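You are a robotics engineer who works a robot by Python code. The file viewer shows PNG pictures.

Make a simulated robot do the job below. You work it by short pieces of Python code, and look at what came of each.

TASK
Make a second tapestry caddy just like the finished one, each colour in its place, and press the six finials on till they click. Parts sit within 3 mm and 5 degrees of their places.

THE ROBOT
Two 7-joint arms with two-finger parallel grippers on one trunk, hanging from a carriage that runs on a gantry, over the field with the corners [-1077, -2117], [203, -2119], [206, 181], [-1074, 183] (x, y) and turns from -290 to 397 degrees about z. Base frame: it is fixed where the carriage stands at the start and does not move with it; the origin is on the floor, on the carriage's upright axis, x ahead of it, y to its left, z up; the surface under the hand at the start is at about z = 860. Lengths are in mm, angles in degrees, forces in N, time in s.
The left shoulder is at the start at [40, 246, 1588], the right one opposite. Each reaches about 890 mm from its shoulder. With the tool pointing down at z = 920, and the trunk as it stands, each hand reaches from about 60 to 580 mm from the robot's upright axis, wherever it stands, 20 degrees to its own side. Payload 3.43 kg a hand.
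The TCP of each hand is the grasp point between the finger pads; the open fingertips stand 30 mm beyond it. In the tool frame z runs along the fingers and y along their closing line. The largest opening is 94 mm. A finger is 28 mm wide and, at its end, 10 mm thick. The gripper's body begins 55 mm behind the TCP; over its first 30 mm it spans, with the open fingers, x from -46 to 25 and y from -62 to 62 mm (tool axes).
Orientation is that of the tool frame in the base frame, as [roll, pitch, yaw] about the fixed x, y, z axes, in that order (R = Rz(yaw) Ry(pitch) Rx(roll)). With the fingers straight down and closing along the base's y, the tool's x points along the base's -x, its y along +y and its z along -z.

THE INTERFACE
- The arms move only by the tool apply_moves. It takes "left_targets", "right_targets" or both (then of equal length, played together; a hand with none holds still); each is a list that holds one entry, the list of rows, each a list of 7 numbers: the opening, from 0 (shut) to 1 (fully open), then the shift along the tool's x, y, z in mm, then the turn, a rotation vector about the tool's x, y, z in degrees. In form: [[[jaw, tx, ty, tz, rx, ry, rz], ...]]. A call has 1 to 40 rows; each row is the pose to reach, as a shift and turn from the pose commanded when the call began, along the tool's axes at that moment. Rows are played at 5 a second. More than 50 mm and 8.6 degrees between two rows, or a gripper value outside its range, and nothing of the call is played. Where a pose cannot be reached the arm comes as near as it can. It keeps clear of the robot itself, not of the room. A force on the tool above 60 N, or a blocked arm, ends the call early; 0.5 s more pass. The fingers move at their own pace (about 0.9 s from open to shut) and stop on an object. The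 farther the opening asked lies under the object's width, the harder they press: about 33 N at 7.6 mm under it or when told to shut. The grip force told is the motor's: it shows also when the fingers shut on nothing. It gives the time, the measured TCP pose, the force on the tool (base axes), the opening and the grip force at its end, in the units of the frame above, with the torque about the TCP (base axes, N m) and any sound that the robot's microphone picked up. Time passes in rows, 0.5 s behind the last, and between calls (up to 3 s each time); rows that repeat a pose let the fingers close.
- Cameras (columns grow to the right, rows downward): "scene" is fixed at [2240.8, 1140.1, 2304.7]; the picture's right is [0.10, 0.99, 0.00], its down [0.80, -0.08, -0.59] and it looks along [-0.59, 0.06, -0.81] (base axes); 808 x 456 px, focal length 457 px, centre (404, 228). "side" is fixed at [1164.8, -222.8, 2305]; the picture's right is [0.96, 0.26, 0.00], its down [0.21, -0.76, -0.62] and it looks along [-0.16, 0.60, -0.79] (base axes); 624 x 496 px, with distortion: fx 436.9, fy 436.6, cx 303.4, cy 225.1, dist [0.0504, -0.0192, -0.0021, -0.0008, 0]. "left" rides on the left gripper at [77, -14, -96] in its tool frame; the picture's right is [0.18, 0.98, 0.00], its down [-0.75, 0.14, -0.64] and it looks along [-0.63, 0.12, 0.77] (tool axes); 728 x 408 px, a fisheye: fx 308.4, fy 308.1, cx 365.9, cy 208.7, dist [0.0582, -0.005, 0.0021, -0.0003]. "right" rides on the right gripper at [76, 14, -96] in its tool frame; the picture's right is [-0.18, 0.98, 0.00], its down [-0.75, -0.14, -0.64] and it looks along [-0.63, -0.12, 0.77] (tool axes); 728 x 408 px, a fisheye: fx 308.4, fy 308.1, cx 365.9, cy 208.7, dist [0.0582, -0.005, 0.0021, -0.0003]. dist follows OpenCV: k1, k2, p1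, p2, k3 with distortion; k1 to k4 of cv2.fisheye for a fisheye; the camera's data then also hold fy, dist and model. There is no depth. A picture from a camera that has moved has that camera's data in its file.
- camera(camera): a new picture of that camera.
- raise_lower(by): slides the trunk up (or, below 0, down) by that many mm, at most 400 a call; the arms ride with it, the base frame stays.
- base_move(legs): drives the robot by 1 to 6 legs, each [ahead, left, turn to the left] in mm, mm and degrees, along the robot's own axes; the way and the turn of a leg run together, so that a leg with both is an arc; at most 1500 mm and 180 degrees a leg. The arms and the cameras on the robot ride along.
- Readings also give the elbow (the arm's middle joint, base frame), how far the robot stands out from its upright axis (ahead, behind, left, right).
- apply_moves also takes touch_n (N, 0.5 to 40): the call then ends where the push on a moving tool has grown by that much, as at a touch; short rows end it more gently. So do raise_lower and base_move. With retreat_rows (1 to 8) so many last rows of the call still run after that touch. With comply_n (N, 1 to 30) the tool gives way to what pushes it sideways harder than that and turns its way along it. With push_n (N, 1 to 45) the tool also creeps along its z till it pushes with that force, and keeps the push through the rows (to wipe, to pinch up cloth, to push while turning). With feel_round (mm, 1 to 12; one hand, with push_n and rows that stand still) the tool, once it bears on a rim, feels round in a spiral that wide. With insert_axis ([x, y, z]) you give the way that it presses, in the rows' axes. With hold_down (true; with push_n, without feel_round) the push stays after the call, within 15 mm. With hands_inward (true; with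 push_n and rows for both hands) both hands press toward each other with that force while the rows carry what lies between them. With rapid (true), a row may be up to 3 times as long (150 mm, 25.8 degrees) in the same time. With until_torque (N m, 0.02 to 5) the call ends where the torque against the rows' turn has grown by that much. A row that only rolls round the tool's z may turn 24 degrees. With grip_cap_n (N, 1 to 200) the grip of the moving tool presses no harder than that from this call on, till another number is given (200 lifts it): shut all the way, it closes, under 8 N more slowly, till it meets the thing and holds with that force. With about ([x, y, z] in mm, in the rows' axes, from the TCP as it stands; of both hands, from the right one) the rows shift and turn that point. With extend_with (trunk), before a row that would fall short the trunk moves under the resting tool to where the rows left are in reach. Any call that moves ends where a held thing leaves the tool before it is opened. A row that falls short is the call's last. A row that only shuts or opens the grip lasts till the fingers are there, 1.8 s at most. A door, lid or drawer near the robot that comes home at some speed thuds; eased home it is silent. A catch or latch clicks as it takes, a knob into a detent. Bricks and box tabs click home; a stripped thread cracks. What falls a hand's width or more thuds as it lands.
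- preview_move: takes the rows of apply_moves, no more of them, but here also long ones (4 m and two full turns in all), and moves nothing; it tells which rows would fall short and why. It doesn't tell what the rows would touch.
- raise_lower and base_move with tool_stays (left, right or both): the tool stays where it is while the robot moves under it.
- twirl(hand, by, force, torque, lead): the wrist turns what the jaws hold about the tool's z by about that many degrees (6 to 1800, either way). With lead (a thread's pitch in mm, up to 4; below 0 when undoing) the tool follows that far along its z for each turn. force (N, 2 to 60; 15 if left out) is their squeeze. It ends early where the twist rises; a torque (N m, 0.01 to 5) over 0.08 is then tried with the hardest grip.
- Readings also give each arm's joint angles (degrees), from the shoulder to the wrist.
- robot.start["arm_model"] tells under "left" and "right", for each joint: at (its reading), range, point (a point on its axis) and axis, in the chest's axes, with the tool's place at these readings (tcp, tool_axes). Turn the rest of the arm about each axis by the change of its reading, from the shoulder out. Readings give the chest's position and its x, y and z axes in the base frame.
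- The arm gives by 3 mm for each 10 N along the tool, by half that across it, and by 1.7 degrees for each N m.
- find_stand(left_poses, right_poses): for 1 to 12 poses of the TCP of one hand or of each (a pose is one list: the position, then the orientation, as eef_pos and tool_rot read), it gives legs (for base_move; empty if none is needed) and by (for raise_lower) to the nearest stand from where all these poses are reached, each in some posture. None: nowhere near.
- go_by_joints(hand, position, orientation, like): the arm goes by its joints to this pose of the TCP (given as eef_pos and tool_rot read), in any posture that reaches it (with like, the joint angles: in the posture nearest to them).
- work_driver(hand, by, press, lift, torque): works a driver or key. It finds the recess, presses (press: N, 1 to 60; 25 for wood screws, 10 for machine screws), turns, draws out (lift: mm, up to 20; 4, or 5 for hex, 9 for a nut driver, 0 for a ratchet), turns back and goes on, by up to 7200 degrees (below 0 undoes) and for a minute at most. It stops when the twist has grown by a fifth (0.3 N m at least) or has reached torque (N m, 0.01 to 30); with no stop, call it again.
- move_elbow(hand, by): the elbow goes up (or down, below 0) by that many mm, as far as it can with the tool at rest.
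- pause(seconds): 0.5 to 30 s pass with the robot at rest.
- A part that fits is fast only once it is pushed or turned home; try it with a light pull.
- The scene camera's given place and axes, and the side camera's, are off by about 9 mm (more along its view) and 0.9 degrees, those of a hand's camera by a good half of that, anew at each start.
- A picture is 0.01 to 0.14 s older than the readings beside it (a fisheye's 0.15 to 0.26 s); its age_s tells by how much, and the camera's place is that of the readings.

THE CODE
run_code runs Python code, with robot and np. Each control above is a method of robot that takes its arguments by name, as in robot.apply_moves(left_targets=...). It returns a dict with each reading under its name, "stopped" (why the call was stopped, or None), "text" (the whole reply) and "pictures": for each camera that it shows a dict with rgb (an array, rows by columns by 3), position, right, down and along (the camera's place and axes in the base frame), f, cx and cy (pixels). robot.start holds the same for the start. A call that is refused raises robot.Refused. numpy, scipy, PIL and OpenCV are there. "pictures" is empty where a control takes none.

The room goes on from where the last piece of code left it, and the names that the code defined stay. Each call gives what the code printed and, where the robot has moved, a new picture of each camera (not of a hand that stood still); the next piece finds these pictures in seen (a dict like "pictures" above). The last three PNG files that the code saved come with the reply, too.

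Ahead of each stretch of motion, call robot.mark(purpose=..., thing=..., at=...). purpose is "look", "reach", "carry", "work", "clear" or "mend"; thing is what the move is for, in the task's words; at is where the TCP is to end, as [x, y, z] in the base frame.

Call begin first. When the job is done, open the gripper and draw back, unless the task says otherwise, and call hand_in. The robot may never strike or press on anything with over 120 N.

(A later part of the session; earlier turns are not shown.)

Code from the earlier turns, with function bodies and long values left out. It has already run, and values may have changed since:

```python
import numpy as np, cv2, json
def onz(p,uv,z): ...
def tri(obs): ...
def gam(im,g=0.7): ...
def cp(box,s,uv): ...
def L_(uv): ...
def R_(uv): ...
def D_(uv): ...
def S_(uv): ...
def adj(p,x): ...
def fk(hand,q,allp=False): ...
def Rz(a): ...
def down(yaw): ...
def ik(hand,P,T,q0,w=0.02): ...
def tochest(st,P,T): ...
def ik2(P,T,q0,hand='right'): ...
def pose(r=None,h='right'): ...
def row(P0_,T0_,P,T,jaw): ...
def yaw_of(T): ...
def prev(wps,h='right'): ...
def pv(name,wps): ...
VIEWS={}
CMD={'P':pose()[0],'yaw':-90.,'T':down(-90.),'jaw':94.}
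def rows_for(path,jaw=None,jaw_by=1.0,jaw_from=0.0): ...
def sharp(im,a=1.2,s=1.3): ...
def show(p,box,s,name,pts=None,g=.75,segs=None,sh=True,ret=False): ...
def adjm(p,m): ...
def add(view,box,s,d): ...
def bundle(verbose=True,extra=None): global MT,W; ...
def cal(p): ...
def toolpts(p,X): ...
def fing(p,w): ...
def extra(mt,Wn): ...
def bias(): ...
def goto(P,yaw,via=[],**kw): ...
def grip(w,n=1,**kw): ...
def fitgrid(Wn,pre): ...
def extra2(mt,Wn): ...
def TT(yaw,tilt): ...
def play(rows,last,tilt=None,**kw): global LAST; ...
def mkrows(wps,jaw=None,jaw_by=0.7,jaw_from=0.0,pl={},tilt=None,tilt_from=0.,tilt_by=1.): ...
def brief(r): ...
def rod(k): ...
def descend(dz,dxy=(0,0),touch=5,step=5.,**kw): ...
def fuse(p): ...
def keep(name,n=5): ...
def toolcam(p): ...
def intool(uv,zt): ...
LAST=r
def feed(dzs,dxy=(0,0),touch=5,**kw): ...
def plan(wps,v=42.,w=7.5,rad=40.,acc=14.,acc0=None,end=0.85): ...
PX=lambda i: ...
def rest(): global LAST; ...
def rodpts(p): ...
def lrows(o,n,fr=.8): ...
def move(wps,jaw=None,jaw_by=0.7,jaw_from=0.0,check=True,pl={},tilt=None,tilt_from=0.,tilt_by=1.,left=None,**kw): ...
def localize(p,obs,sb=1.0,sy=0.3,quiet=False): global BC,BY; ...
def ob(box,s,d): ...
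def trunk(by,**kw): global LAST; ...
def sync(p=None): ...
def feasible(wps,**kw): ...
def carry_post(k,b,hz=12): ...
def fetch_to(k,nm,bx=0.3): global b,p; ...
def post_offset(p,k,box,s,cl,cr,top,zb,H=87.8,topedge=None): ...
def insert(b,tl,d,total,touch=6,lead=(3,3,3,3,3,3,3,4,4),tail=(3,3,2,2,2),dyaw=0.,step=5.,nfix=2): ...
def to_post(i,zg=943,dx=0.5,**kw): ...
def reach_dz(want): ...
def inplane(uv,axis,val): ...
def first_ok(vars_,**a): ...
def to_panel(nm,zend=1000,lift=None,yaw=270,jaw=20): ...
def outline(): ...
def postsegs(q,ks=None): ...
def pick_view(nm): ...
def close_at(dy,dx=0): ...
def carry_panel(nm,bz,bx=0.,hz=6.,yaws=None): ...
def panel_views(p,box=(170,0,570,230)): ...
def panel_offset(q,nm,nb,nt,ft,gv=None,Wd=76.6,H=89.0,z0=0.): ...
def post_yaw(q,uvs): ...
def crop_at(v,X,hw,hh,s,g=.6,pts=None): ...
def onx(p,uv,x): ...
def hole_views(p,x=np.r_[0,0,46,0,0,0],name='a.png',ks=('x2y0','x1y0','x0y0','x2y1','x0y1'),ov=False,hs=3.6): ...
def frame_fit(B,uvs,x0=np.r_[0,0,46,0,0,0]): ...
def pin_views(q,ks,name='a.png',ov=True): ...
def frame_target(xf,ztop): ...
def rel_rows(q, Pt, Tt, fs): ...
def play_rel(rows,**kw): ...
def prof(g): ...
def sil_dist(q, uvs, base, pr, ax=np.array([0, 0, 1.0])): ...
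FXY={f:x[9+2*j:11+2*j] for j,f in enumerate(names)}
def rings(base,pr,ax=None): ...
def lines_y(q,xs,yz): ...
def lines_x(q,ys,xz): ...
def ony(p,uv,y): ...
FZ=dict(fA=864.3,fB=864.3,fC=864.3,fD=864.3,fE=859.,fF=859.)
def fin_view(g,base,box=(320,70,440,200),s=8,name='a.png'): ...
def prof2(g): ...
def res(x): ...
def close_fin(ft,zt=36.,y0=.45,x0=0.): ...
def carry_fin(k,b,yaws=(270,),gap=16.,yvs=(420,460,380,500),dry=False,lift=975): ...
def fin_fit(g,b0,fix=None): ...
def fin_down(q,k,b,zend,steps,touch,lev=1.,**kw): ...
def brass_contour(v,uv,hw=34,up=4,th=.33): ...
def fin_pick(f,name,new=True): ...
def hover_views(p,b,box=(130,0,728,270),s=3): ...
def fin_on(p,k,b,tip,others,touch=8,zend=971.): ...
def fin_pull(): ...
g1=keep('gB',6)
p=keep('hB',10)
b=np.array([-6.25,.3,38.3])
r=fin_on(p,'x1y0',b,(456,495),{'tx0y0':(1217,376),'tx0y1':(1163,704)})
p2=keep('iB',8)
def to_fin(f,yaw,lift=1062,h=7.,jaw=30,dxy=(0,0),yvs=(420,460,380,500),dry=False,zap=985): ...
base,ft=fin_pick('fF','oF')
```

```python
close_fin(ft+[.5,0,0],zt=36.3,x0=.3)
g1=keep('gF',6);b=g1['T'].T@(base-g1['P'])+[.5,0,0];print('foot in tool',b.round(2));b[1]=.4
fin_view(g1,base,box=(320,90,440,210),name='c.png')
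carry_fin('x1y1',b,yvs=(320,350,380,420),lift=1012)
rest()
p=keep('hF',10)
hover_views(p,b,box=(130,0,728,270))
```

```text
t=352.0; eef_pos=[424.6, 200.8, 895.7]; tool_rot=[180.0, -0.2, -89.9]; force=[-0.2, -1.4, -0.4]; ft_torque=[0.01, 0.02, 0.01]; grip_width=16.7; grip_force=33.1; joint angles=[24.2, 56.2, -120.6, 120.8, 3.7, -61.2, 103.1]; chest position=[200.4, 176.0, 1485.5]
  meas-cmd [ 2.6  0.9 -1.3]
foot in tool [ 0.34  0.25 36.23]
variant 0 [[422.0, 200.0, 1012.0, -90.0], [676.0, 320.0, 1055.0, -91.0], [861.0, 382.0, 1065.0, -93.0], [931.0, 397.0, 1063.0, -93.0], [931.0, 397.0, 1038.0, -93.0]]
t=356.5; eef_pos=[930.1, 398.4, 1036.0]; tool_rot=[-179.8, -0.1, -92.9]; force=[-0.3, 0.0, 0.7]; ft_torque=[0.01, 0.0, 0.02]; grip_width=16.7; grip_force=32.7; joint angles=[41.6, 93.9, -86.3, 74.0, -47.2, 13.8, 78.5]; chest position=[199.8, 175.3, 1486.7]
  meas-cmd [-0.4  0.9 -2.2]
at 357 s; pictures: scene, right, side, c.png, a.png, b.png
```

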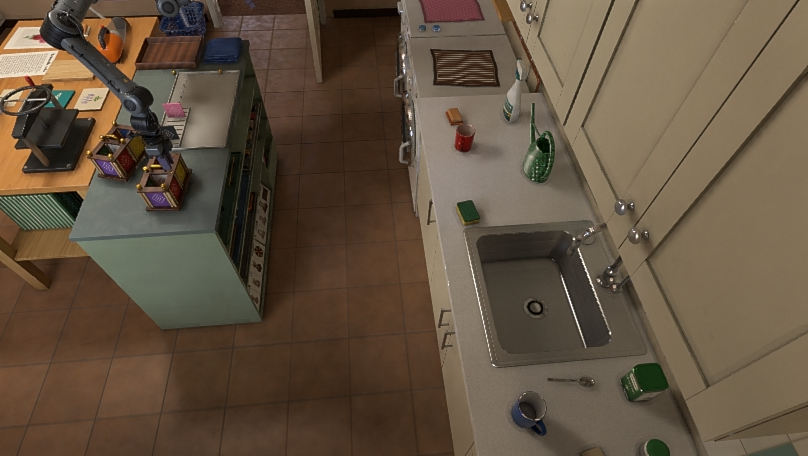

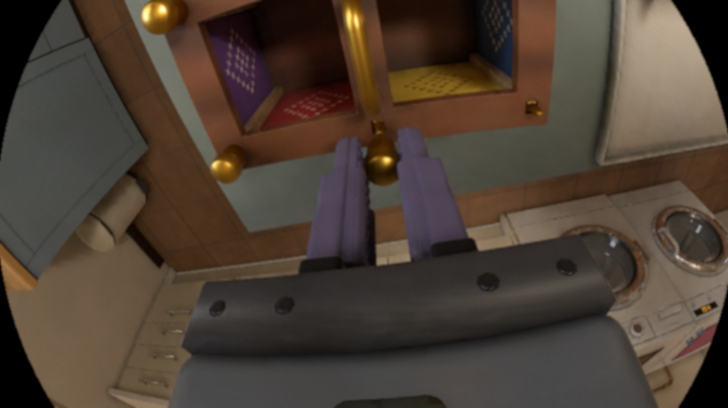

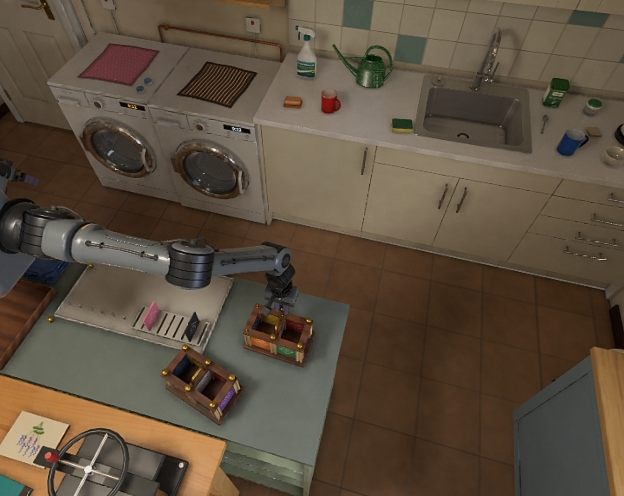

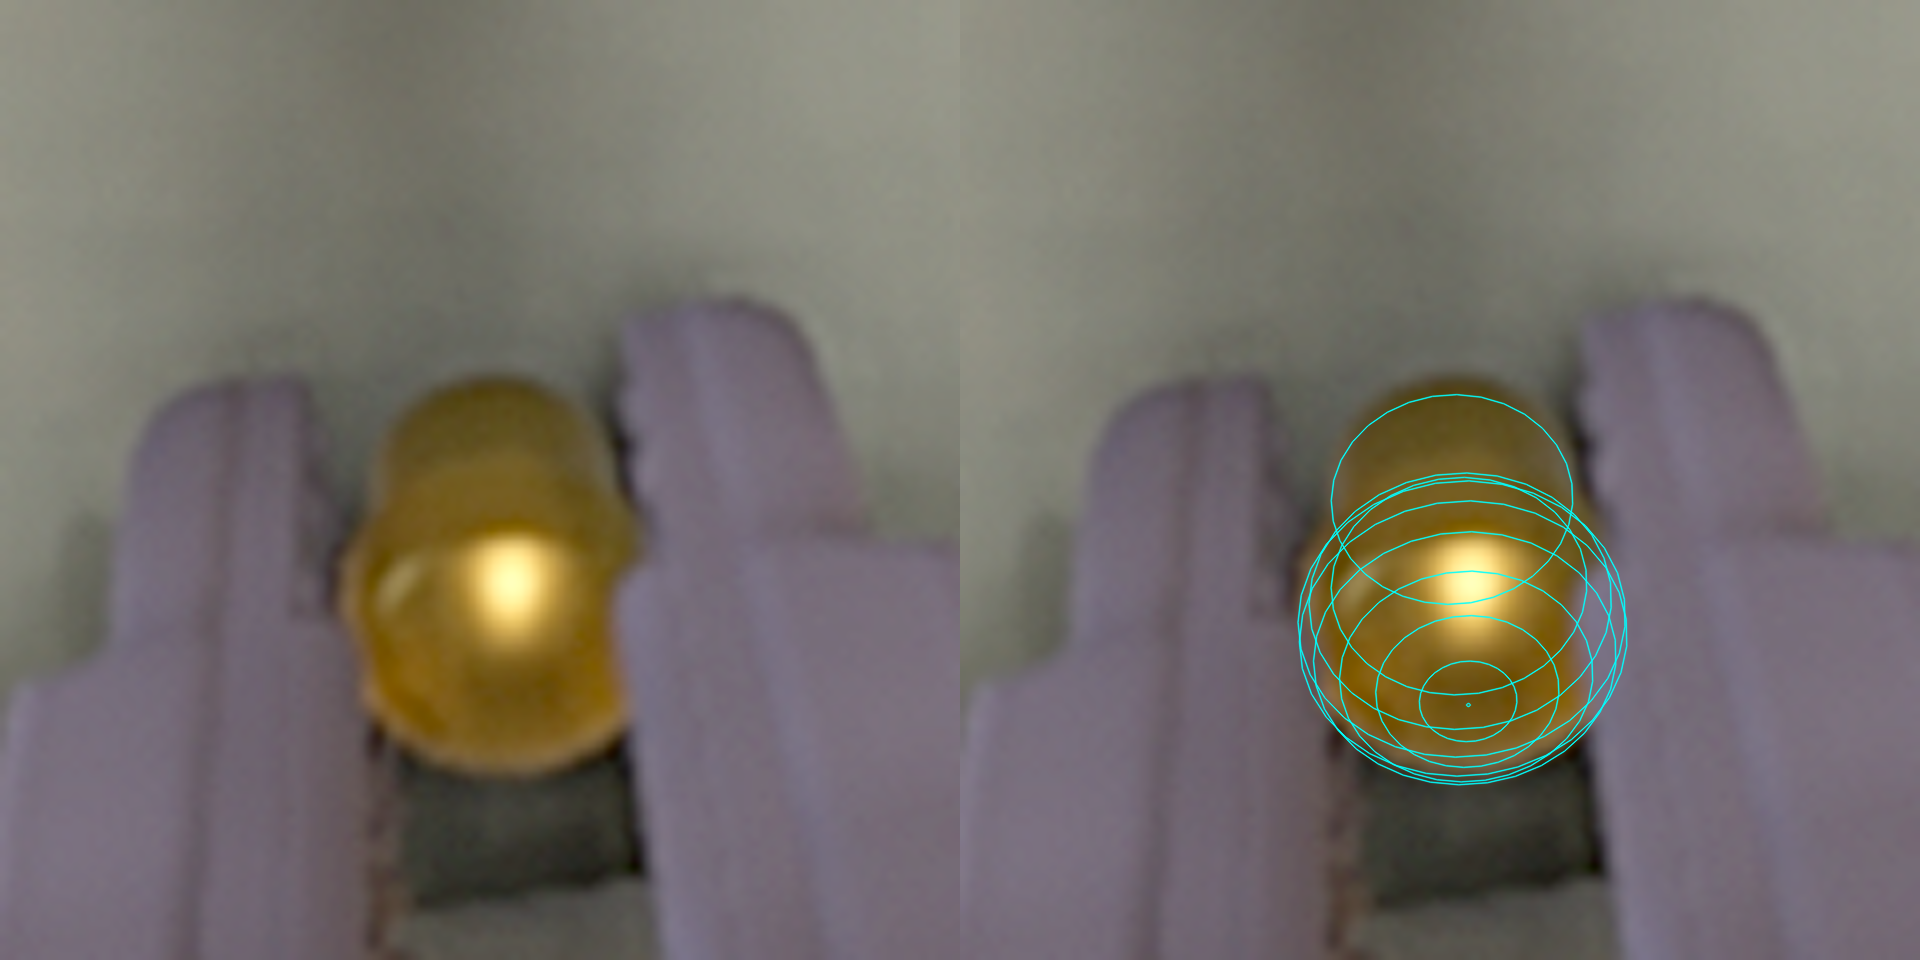

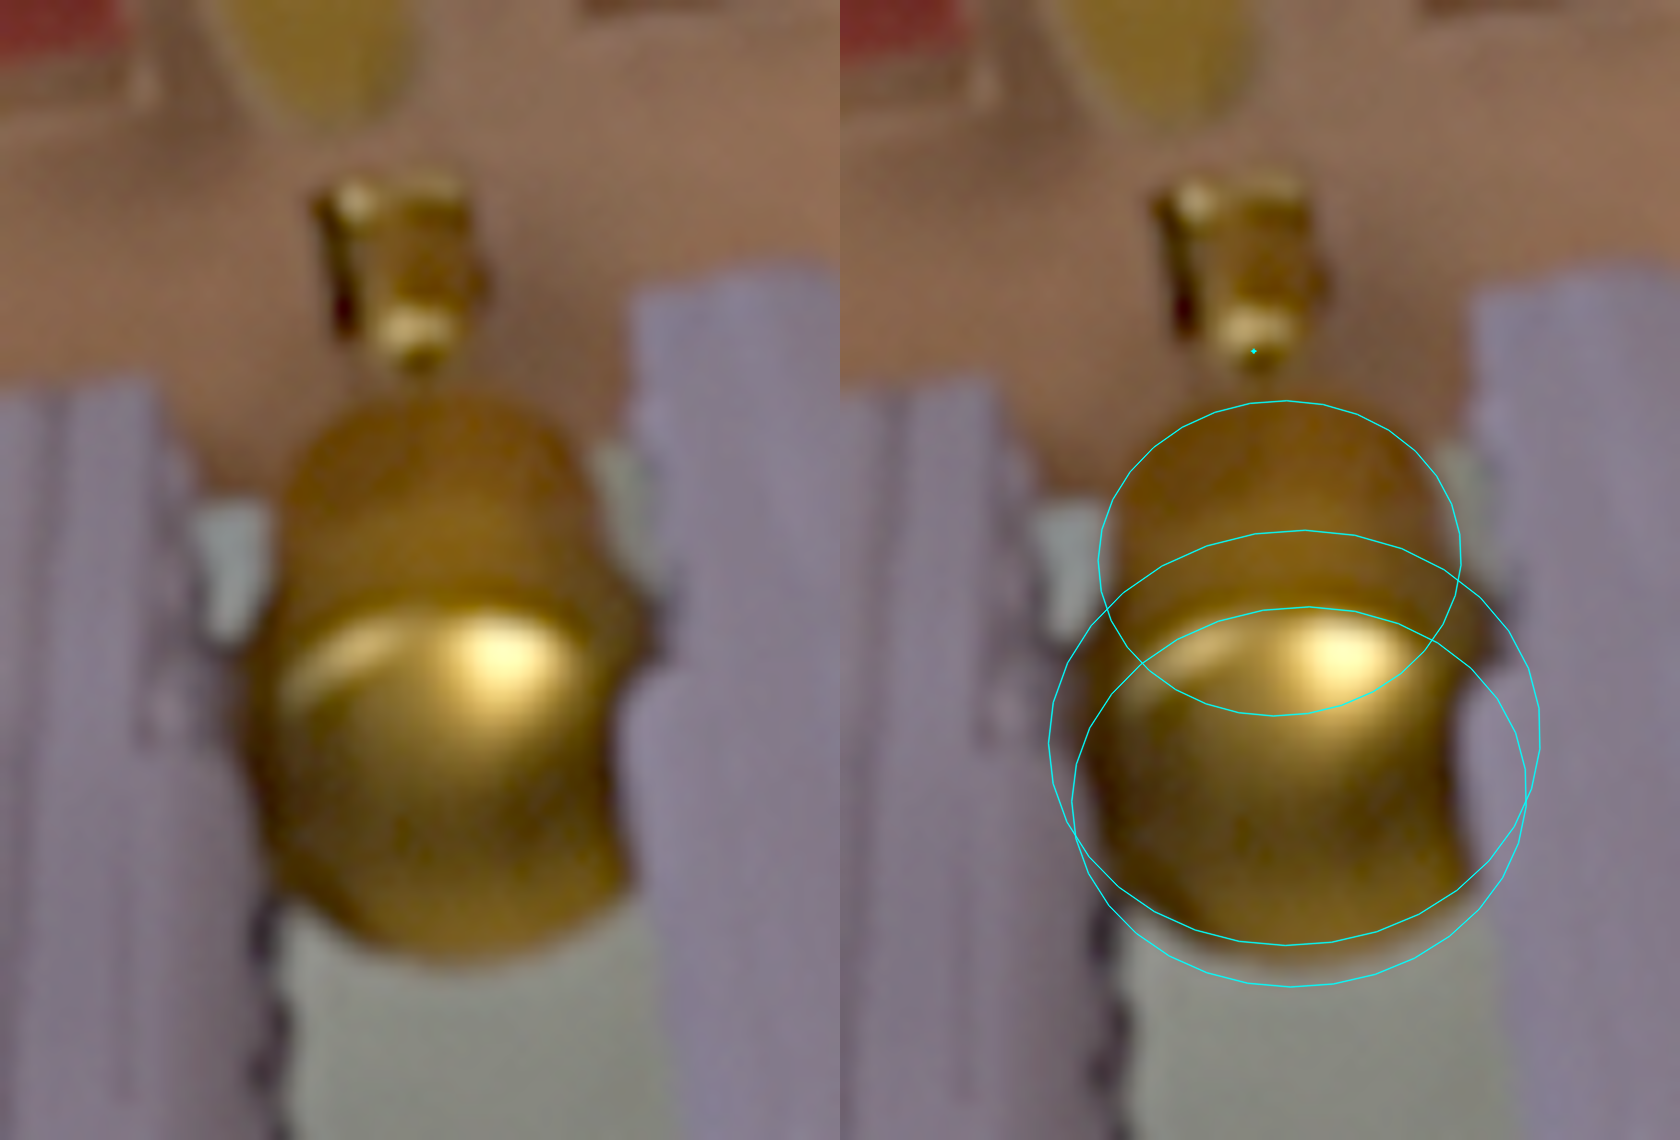

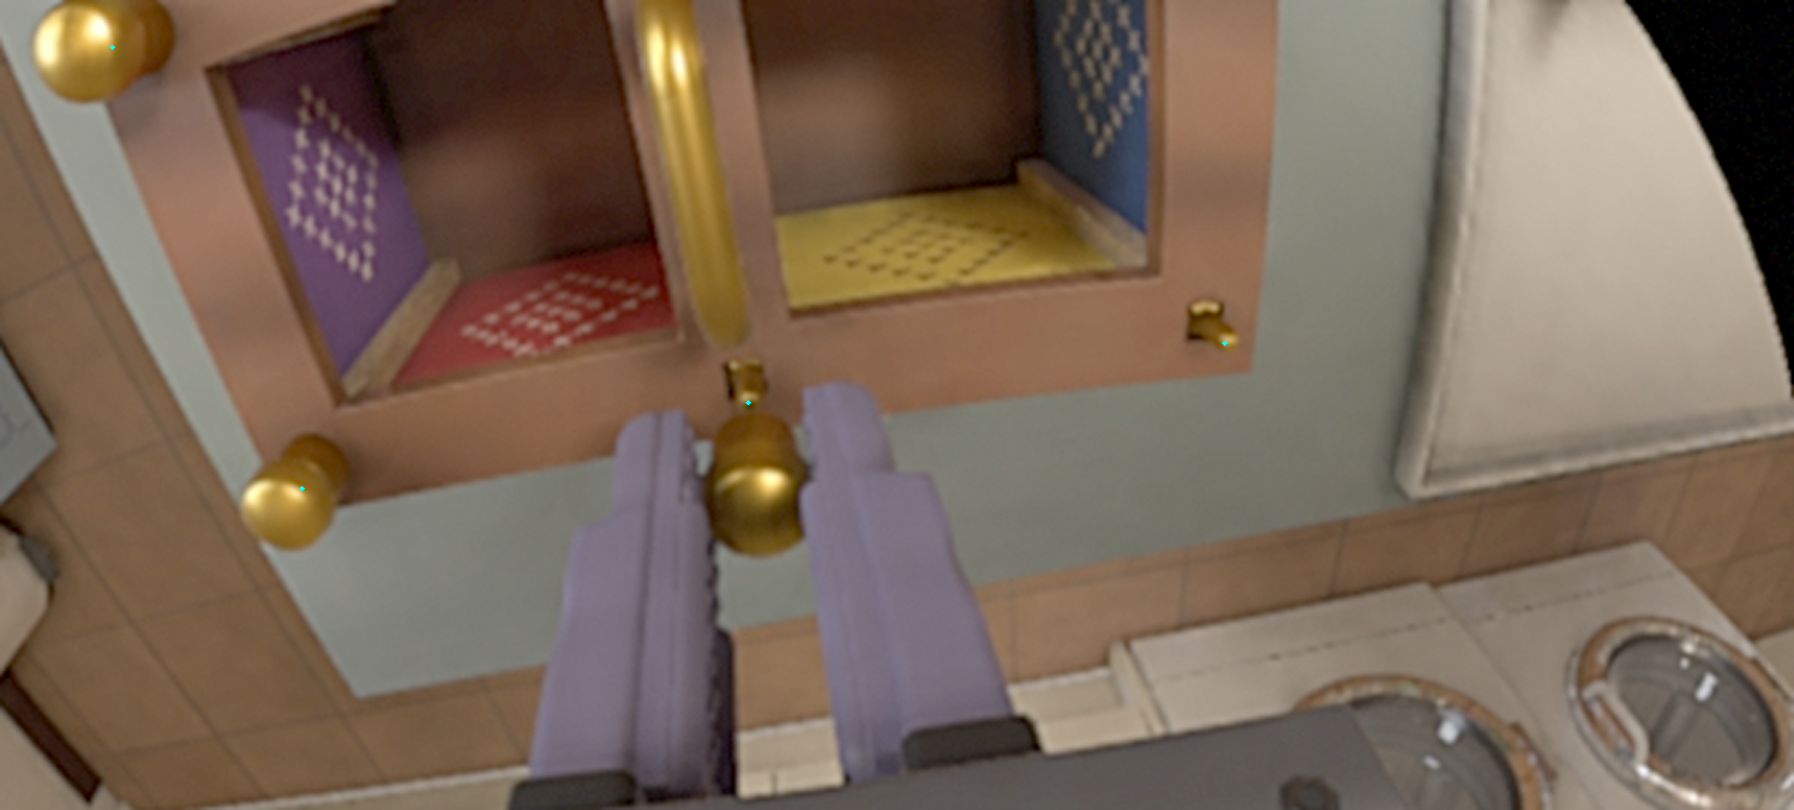

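```python
b=np.array([.8,.4,36.5])
r=fin_on(p,'x1y1',b,(417,334),{'tx0y1':(1226,339)})
if 'snap' in r['text'] or 'click' in r['text']:
    sync();fin_pull()
else: rest()
p2=keep('iF',8);hover_views(p2,b)
for f,yws in dict(fE=(-90,-45,0,45,90),fA=(0,)).items():
    for yw in yws:
        try: print(f,yw,end=' ');to_fin(f,yw,dry=True,yvs=(420,460,380,330,500))
        except RuntimeError as e: print('NO',str(e)[:400])
```

```text
pose fix [ 0.01  0.01  0.01  0.   -0.    0.  ] base shift [-0.34 -0.73 -0.03] -> [927.5 351.5] -3.0 resid px [ 0. -0. -0.  0.]
pin seen - model [-0.01 -0.02]
foot off [ 0.07  1.82 14.11]
t=360.0; eef_pos=[930.7, 397.0, 1012.5]; tool_rot=[-179.9, -0.2, -92.9]; force=[-0.7, 0.5, 1.1]; ft_torque=[0.04, 0.07, 0.01]; grip_width=16.7; grip_force=32.5; joint angles=[39.7, 91.3, -87.8, 71.4, -43.8, 14.6, 79.2]; chest position=[199.9, 175.3, 1486.6]
  >> stopped in row 12 (right hand): the force on the tool changed by as much as was asked; the commanded pose now lies on the row's line, as far along as the tool got ['heard: snap', "stopped in row 12 (right hand): the force on the tool changed by as much as was asked; the commanded pose now lies on the row's line, as far along as the tool got"]
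  (command reset to the measured place; was off by [0.2 1.3 3.4] )
foot now [  0.5  -0.3 976. ]
t=360.7; eef_pos=[930.7, 396.9, 1012.5]; tool_rot=[-179.9, -0.1, -92.9]; force=[2.0, 1.3, -3.6]; ft_torque=[0.02, 0.06, -0.01]; grip_width=16.7; grip_force=33.4; joint angles=[39.7, 91.4, -87.9, 71.5, -43.6, 14.6, 79.3]; chest position=[199.8, 175.5, 1486.7]
  meas-cmd [ 0.  -0.1 -1.4]
rose 0.0 pull [2.29, 1.82, -2.78]
fE -90 NO right hand would fall short: row 16, 17, 18, 19, 20, 21, 22, 23, 24, 25, 26, 27 (row 16: joint 5, 7 at its end (1 is at the shoulder); short by 13.0 mm and 1.0 degrees; another posture of the arm reaches the last pose; with extend_with the robot looks for a place from which the rows are in reach)
fE -45 NO right hand would fall short: row 18, 19, 20, 21, 22, 23, 24 (row 18: joint 5, 7 at its end (1 is at the shoulder); short by 22.0 mm and 1.0 degrees; another posture of the arm reaches the last pose; with extend_with the robot looks for a place from which the rows are in reach)
fE 0 NO right hand would fall short: row 24, 25, 26, 27, 28 (row 24: the arm would meet the other arm; short by 15.0 mm and 7.0 degrees; another posture of the arm reaches the last pose; with extend_with the robot looks for a place from which the rows are in reach)
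fE 45 NO right hand would fall short: row 25, 26, 27, 28, 29, 30 (row 25: the arm would meet the other arm; short by 7.0 mm and 5.0 degrees; another posture of the arm reaches the last pose; with extend_with the robot looks for a place from which the rows are in reach)
fE 90 NO right hand would fall short: row 29, 30, 31, 32, 33, 34 (row 29: the arm would meet the other arm; short by 9.0 mm and 9.0 degrees; another posture of the arm reaches the last pose; with extend_with the robot looks for a place from which the rows are in reach)
fA 0 variant 0 [[931.0, 397.0, 1062.0, -93.0], [539.0, 420.0, 1045.0, -46.0], [182.0, 445.0, 985.0, 0.0], [147.0, 447.0, 956.0, 0.0], [147.0, 447.0, 901.0, 0.0]]
at 361 s; pictures: scene, right, side, a.png, b.png
```

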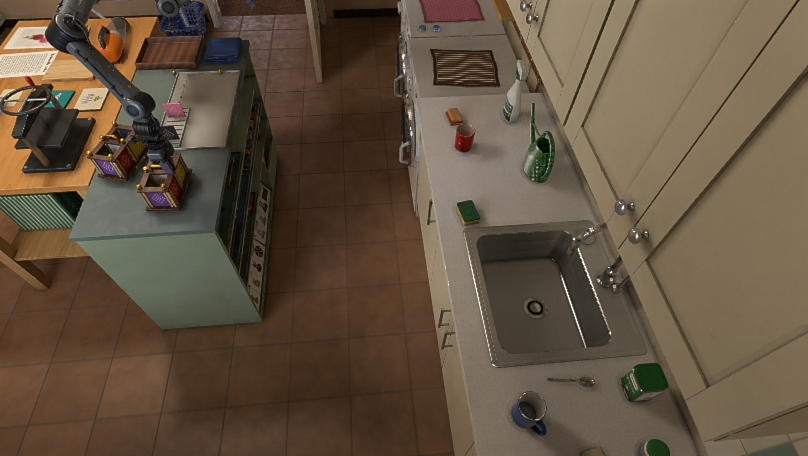

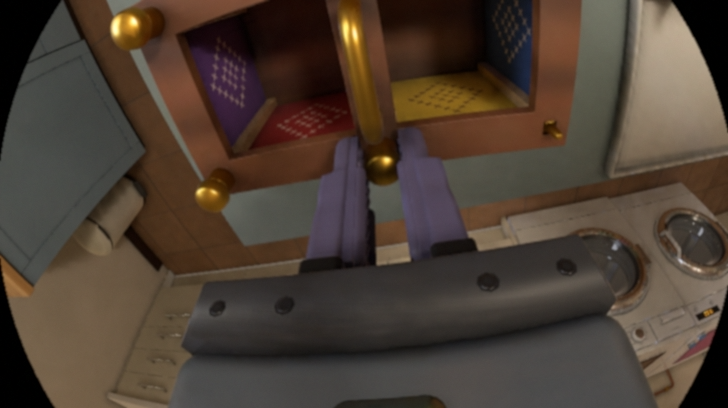

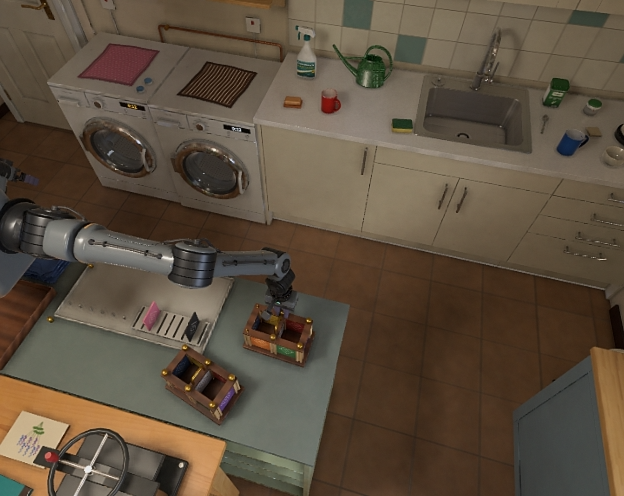

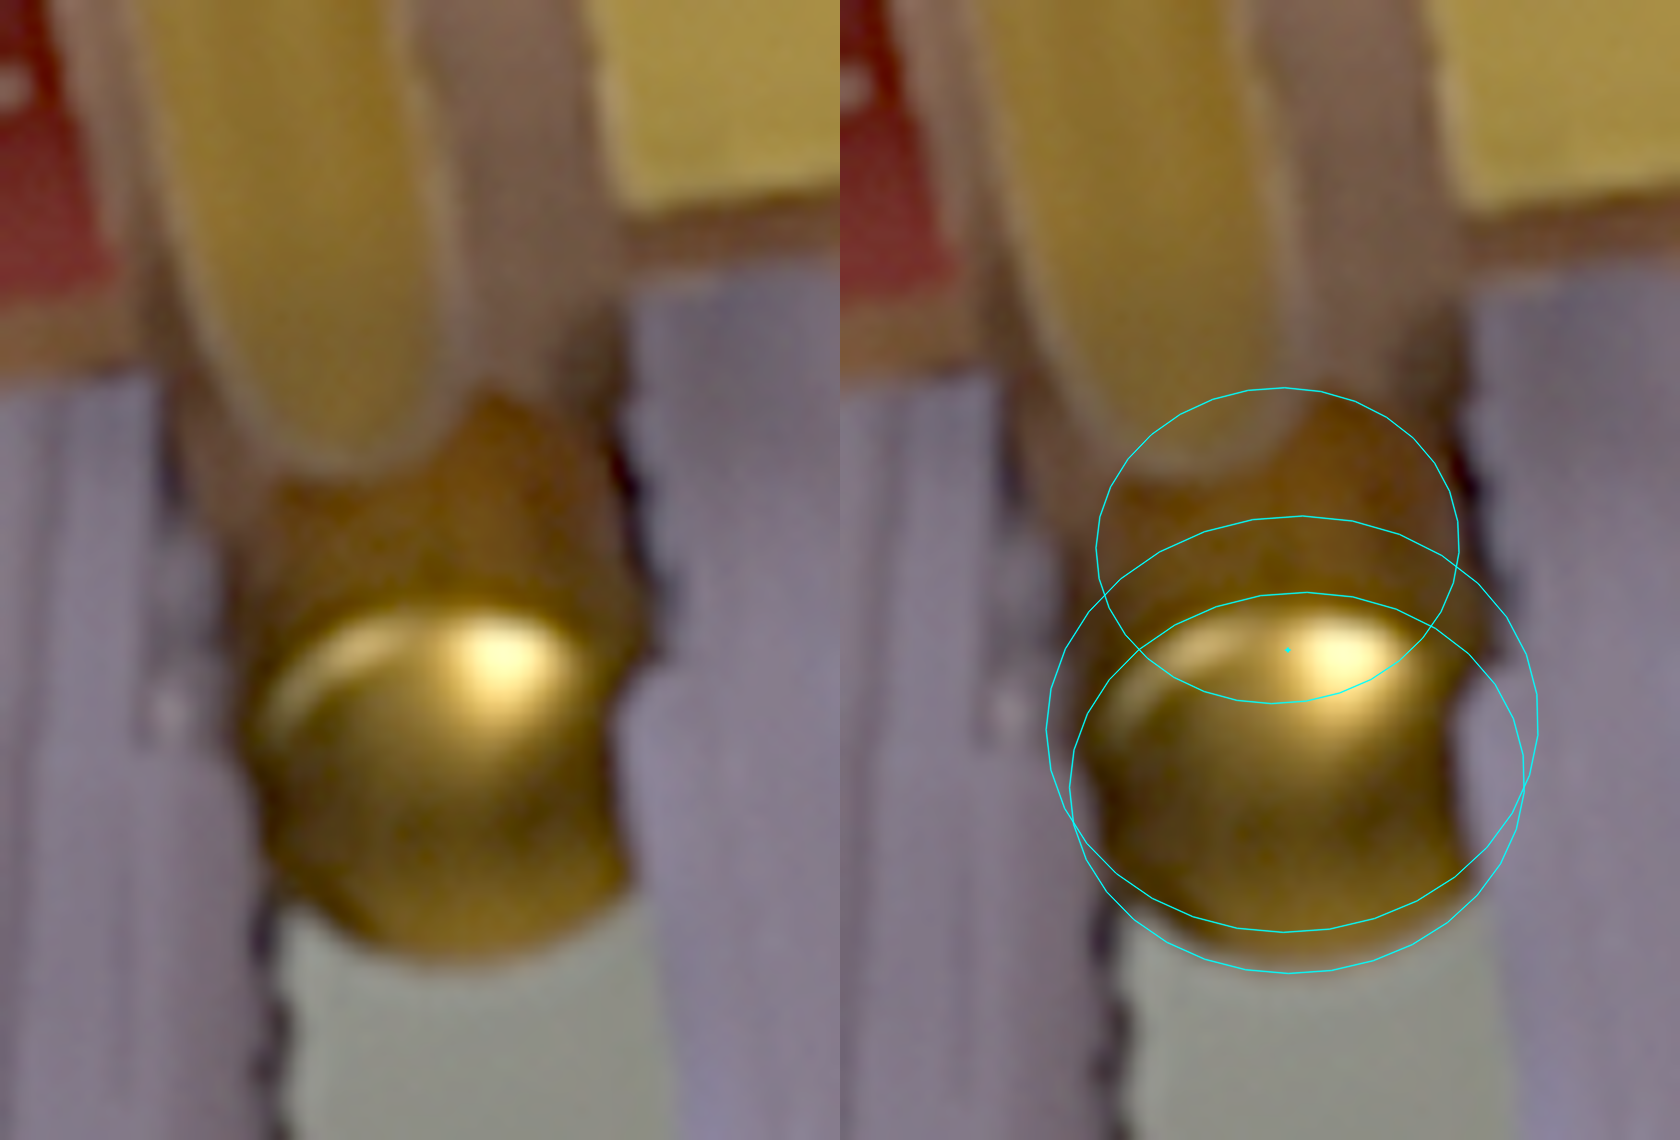

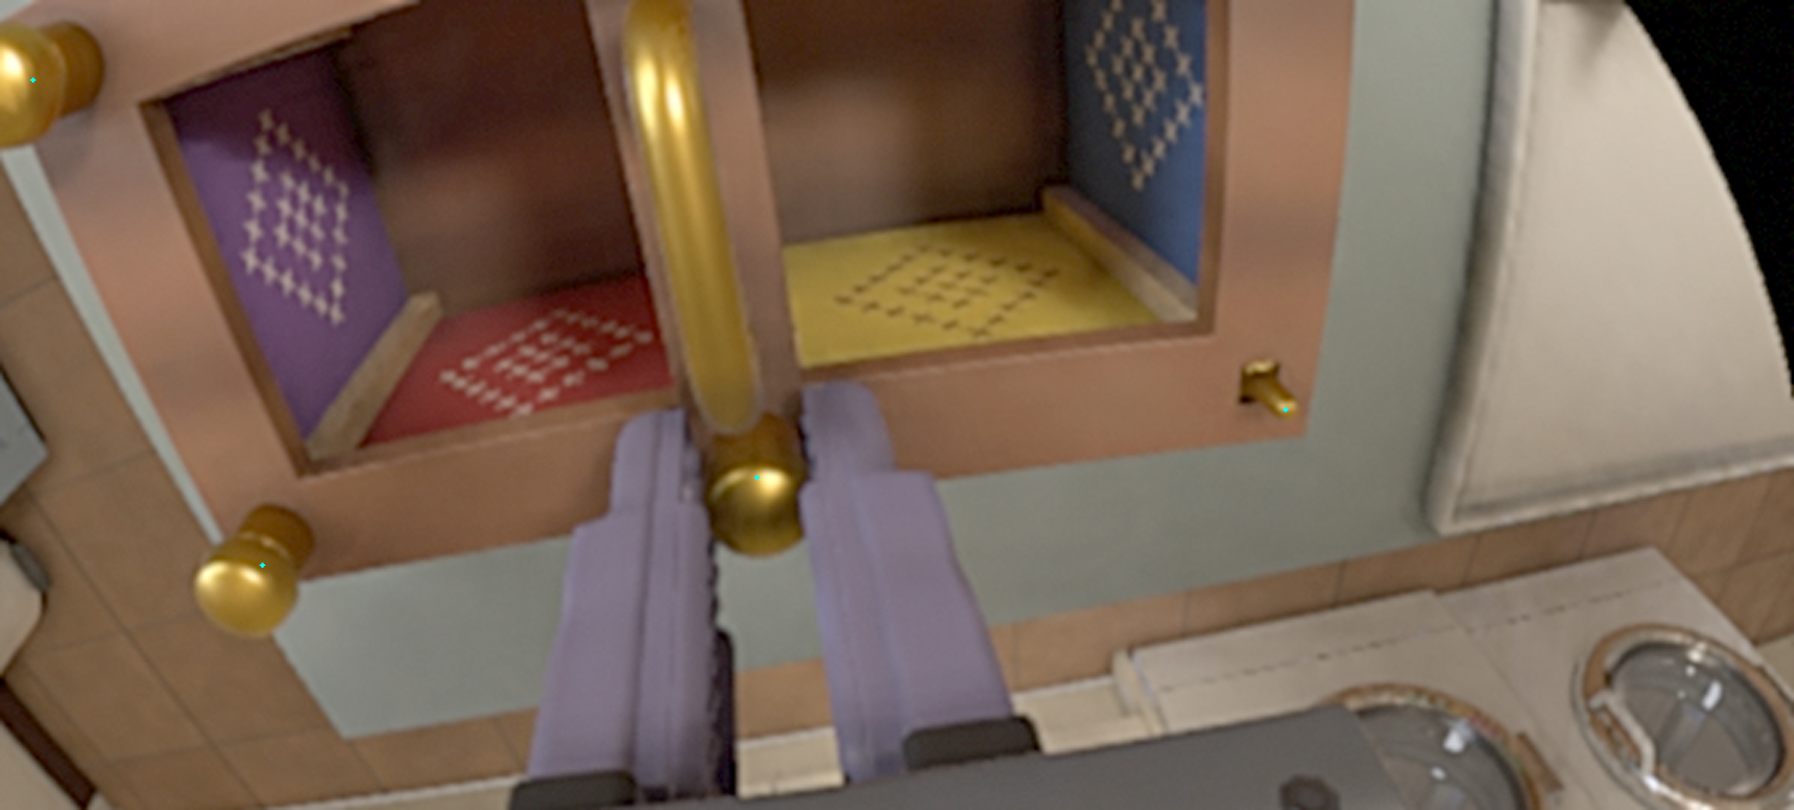

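```python
print({k:LAST[k] for k in LAST if 'elbow' in k or k=='left_eef_pos'})
def paths_to(f,yaw,H=0,h=7.,dxy=(0,0),yvs=(420,460,380,500,330),zap=985,lift=None):
    x,y=FXY[f]+dxy;z=FZ[f]+h+30;c=CMD['P'].copy();y0=CMD['yaw'];V=[]
    for yv in yvs:
        for fr in (.5,.75,.25):
            xm=c[0]*.5+x*.5;u=np.array([x-xm,y-yv]);u=u/np.linalg.norm(u)
            w=([(c[0],c[1],lift,y0)] if lift else [])+[(xm,yv,1050-H,y0+(yaw-y0)*fr),(x-35*u[0],y-35*u[1],zap-H,y0+(yaw-y0)*min(1,fr+.5)),(x,y,z+55-H,yaw),(x,y,z-H,yaw)]
            V.append((w,dict(v=46,rad=([22] if lift else [])+[70,30,16],acc=9,acc0=14)))
    return V
A=dict(jaw=32,tilt=[0,0,0],tilt_from=.15,tilt_by=.6,jaw_from=.2)
for H in (55,90,130):
    for f,yws in dict(fE=(-180,-135,-90,-45,0),fA=(0,)).items():
        for yw in yws:
            try: print(H,f,yw,end=' ');first_ok(paths_to(f,yw,H,yvs=(420,340)),**A)
            except RuntimeError as e: print('NO',str(e)[28:200])
```

```text
{'left_eef_pos': [-164.3, 625.6, 1094.1], 'left_elbow': [12.0, 269.8, 1157.7], 'right_elbow': [787.6, 230.5, 1471.2]}
55 fE -180 variant 3 [[532.0, 340.0, 995.0, -136.0], [167.0, 227.0, 930.0, -180.0], [134.0, 216.0, 896.0, -180.0], [134.0, 216.0, 841.0, -180.0]]
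55 fE -135 variant 4 [[532.0, 340.0, 995.0, -124.0], [167.0, 227.0, 930.0, -135.0], [134.0, 216.0, 896.0, -135.0], [134.0, 216.0, 841.0, -135.0]]
55 fE -90 NO  row 16, 17, 18, 19, 20 (row 16: joint 5, 7 at its end (1 is at the shoulder); short by 46.0 mm and 0.0 degrees; another posture of the arm reaches the last pose; with exte
55 fE -45 variant 0 [[532.0, 420.0, 995.0, -69.0], [165.0, 232.0, 930.0, -45.0], [134.0, 216.0, 896.0, -45.0], [134.0, 216.0, 841.0, -45.0]]
55 fE 0 variant 0 [[532.0, 420.0, 995.0, -46.0], [165.0, 232.0, 930.0, 0.0], [134.0, 216.0, 896.0, 0.0], [134.0, 216.0, 841.0, 0.0]]
55 fA 0 variant 0 [[539.0, 420.0, 995.0, -46.0], [182.0, 445.0, 930.0, 0.0], [147.0, 447.0, 901.0, 0.0], [147.0, 447.0, 846.0, 0.0]]
90 fE -180 variant 0 [[532.0, 420.0, 960.0, -136.0], [165.0, 232.0, 895.0, -180.0], [134.0, 216.0, 861.0, -180.0], [134.0, 216.0, 806.0, -180.0]]
90 fE -135 variant 0 [[532.0, 420.0, 960.0, -114.0], [165.0, 232.0, 895.0, -135.0], [134.0, 216.0, 861.0, -135.0], [134.0, 216.0, 806.0, -135.0]]
90 fE -90 variant 0 [[532.0, 420.0, 960.0, -91.0], [165.0, 232.0, 895.0, -90.0], [134.0, 216.0, 861.0, -90.0], [134.0, 216.0, 806.0, -90.0]]
90 fE -45 variant 0 [[532.0, 420.0, 960.0, -69.0], [165.0, 232.0, 895.0, -45.0], [134.0, 216.0, 861.0, -45.0], [134.0, 216.0, 806.0, -45.0]]
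90 fE 0 variant 0 [[532.0, 420.0, 960.0, -46.0], [165.0, 232.0, 895.0, 0.0], [134.0, 216.0, 861.0, 0.0], [134.0, 216.0, 806.0, 0.0]]
90 fA 0 variant 0 [[539.0, 420.0, 960.0, -46.0], [182.0, 445.0, 895.0, 0.0], [147.0, 447.0, 866.0, 0.0], [147.0, 447.0, 811.0, 0.0]]
130 fE -180 variant 0 [[532.0, 420.0, 920.0, -136.0], [165.0, 232.0, 855.0, -180.0], [134.0, 216.0, 821.0, -180.0], [134.0, 216.0, 766.0, -180.0]]
130 fE -135 variant 0 [[532.0, 420.0, 920.0, -114.0], [165.0, 232.0, 855.0, -135.0], [134.0, 216.0, 821.0, -135.0], [134.0, 216.0, 766.0, -135.0]]
130 fE -90 variant 0 [[532.0, 420.0, 920.0, -91.0], [165.0, 232.0, 855.0, -90.0], [134.0, 216.0, 821.0, -90.0], [134.0, 216.0, 766.0, -90.0]]
130 fE -45 variant 0 [[532.0, 420.0, 920.0, -69.0], [165.0, 232.0, 855.0, -45.0], [134.0, 216.0, 821.0, -45.0], [134.0, 216.0, 766.0, -45.0]]
130 fE 0 variant 0 [[532.0, 420.0, 920.0, -46.0], [165.0, 232.0, 855.0, 0.0], [134.0, 216.0, 821.0, 0.0], [134.0, 216.0, 766.0, 0.0]]
130 fA 0 variant 0 [[539.0, 420.0, 920.0, -46.0], [182.0, 445.0, 855.0, 0.0], [147.0, 447.0, 826.0, 0.0], [147.0, 447.0, 771.0, 0.0]]
at 361 s; pictures: scene, side
```

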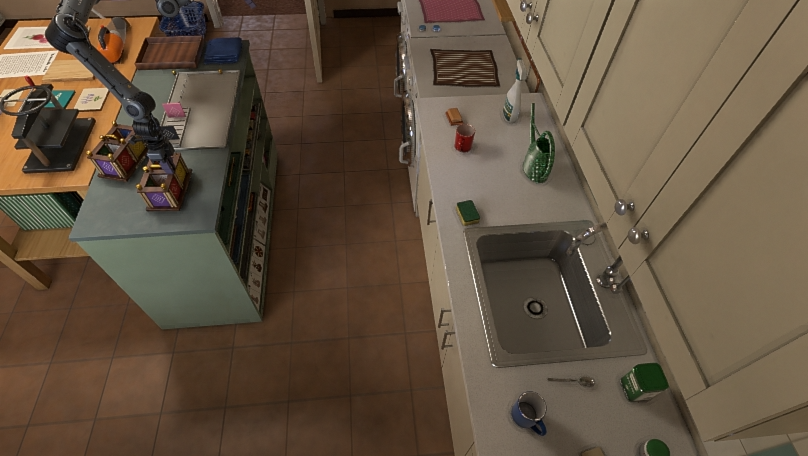

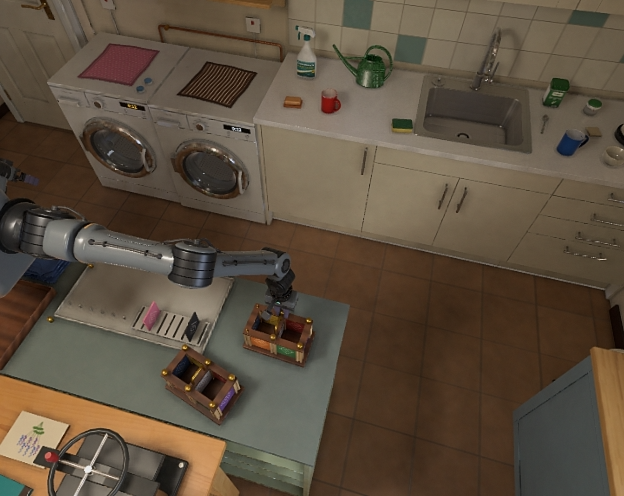

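```python
q=cal(VIEWS['g0o']);print('wooden tray edge',[onz(q,[cp((150,0),3,u) for u in [(10,160),(220,75),(430,3)]],z).round().tolist() for z in (860,890)])
edge=onz(q,[cp((150,0),3,u) for u in [(10,160),(220,75),(430,3)]],860)[:,0].max();assert edge<100
robot.mark(purpose="clear",thing="finial",at=[931,397,1102])
grip(28)
trunk(90)
V=paths_to('fE',-90,0,h=8,dxy=(0,-5),yvs=(420,460,380,340));A['jaw']=34
wps,pl=first_ok(V,**A)
robot.mark(purpose="reach",thing="finial",at=[134.,211.5,897.])
move(wps,pl=pl,**A)
rest()
base,ft=fin_pick('fE','oE')
```

```text
wooden tray edge [[[87.0, 155.0, 860.0], [88.0, 208.0, 860.0], [87.0, 252.0, 860.0]], [[88.0, 177.0, 890.0], [88.0, 222.0, 890.0], [87.0, 258.0, 890.0]]]
t=361.7; eef_pos=[931.6, 395.7, 1013.9]; tool_rot=[-179.9, -0.1, -92.9]; force=[0.0, 0.1, 0.4]; ft_torque=[0.02, 0.0, 0.05]; grip_width=28.0; grip_force=0.1; joint angles=[39.7, 91.6, -87.9, 71.7, -43.6, 14.6, 79.3]; chest position=[199.8, 175.3, 1486.7]
  meas-cmd [ 0.9 -1.3  0. ]
t=363.4; eef_pos=[931.2, 396.8, 1105.5]; tool_rot=[-179.9, -0.1, -92.9]; force=[-0.3, -0.7, -0.3]; ft_torque=[-0.01, -0.02, 0.01]; grip_width=28.0; grip_force=0.1; joint angles=[39.1, 91.6, -87.2, 71.6, -43.7, 14.7, 79.3]; chest position=[199.6, 176.0, 1576.5]
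  meas-cmd [ 0.5 -0.2  1.8]
variant 0 [[532.0, 420.0, 1050.0, -91.0], [165.0, 228.0, 985.0, -90.0], [134.0, 212.0, 952.0, -90.0], [134.0, 212.0, 897.0, -90.0]]
t=368.8; eef_pos=[135.5, 211.9, 897.9]; tool_rot=[179.7, 0.0, -90.1]; force=[-0.8, -0.7, -0.6]; ft_torque=[-0.02, 0.01, 0.0]; grip_width=32.9; grip_force=0.1; joint angles=[17.9, 1.9, -107.5, 75.9, -38.7, -63.2, 144.0]; chest position=[199.8, 176.0, 1576.6]
  meas-cmd [1.5 0.4 0.9]
finial at [132.2 217.3 859. ] in tool [-5.48  1.66 39.54] rim -0.44 rms mm 0.34 P [134.1 211.8 898.5]
at 369 s; pictures: scene, right, left, side, a.png
```

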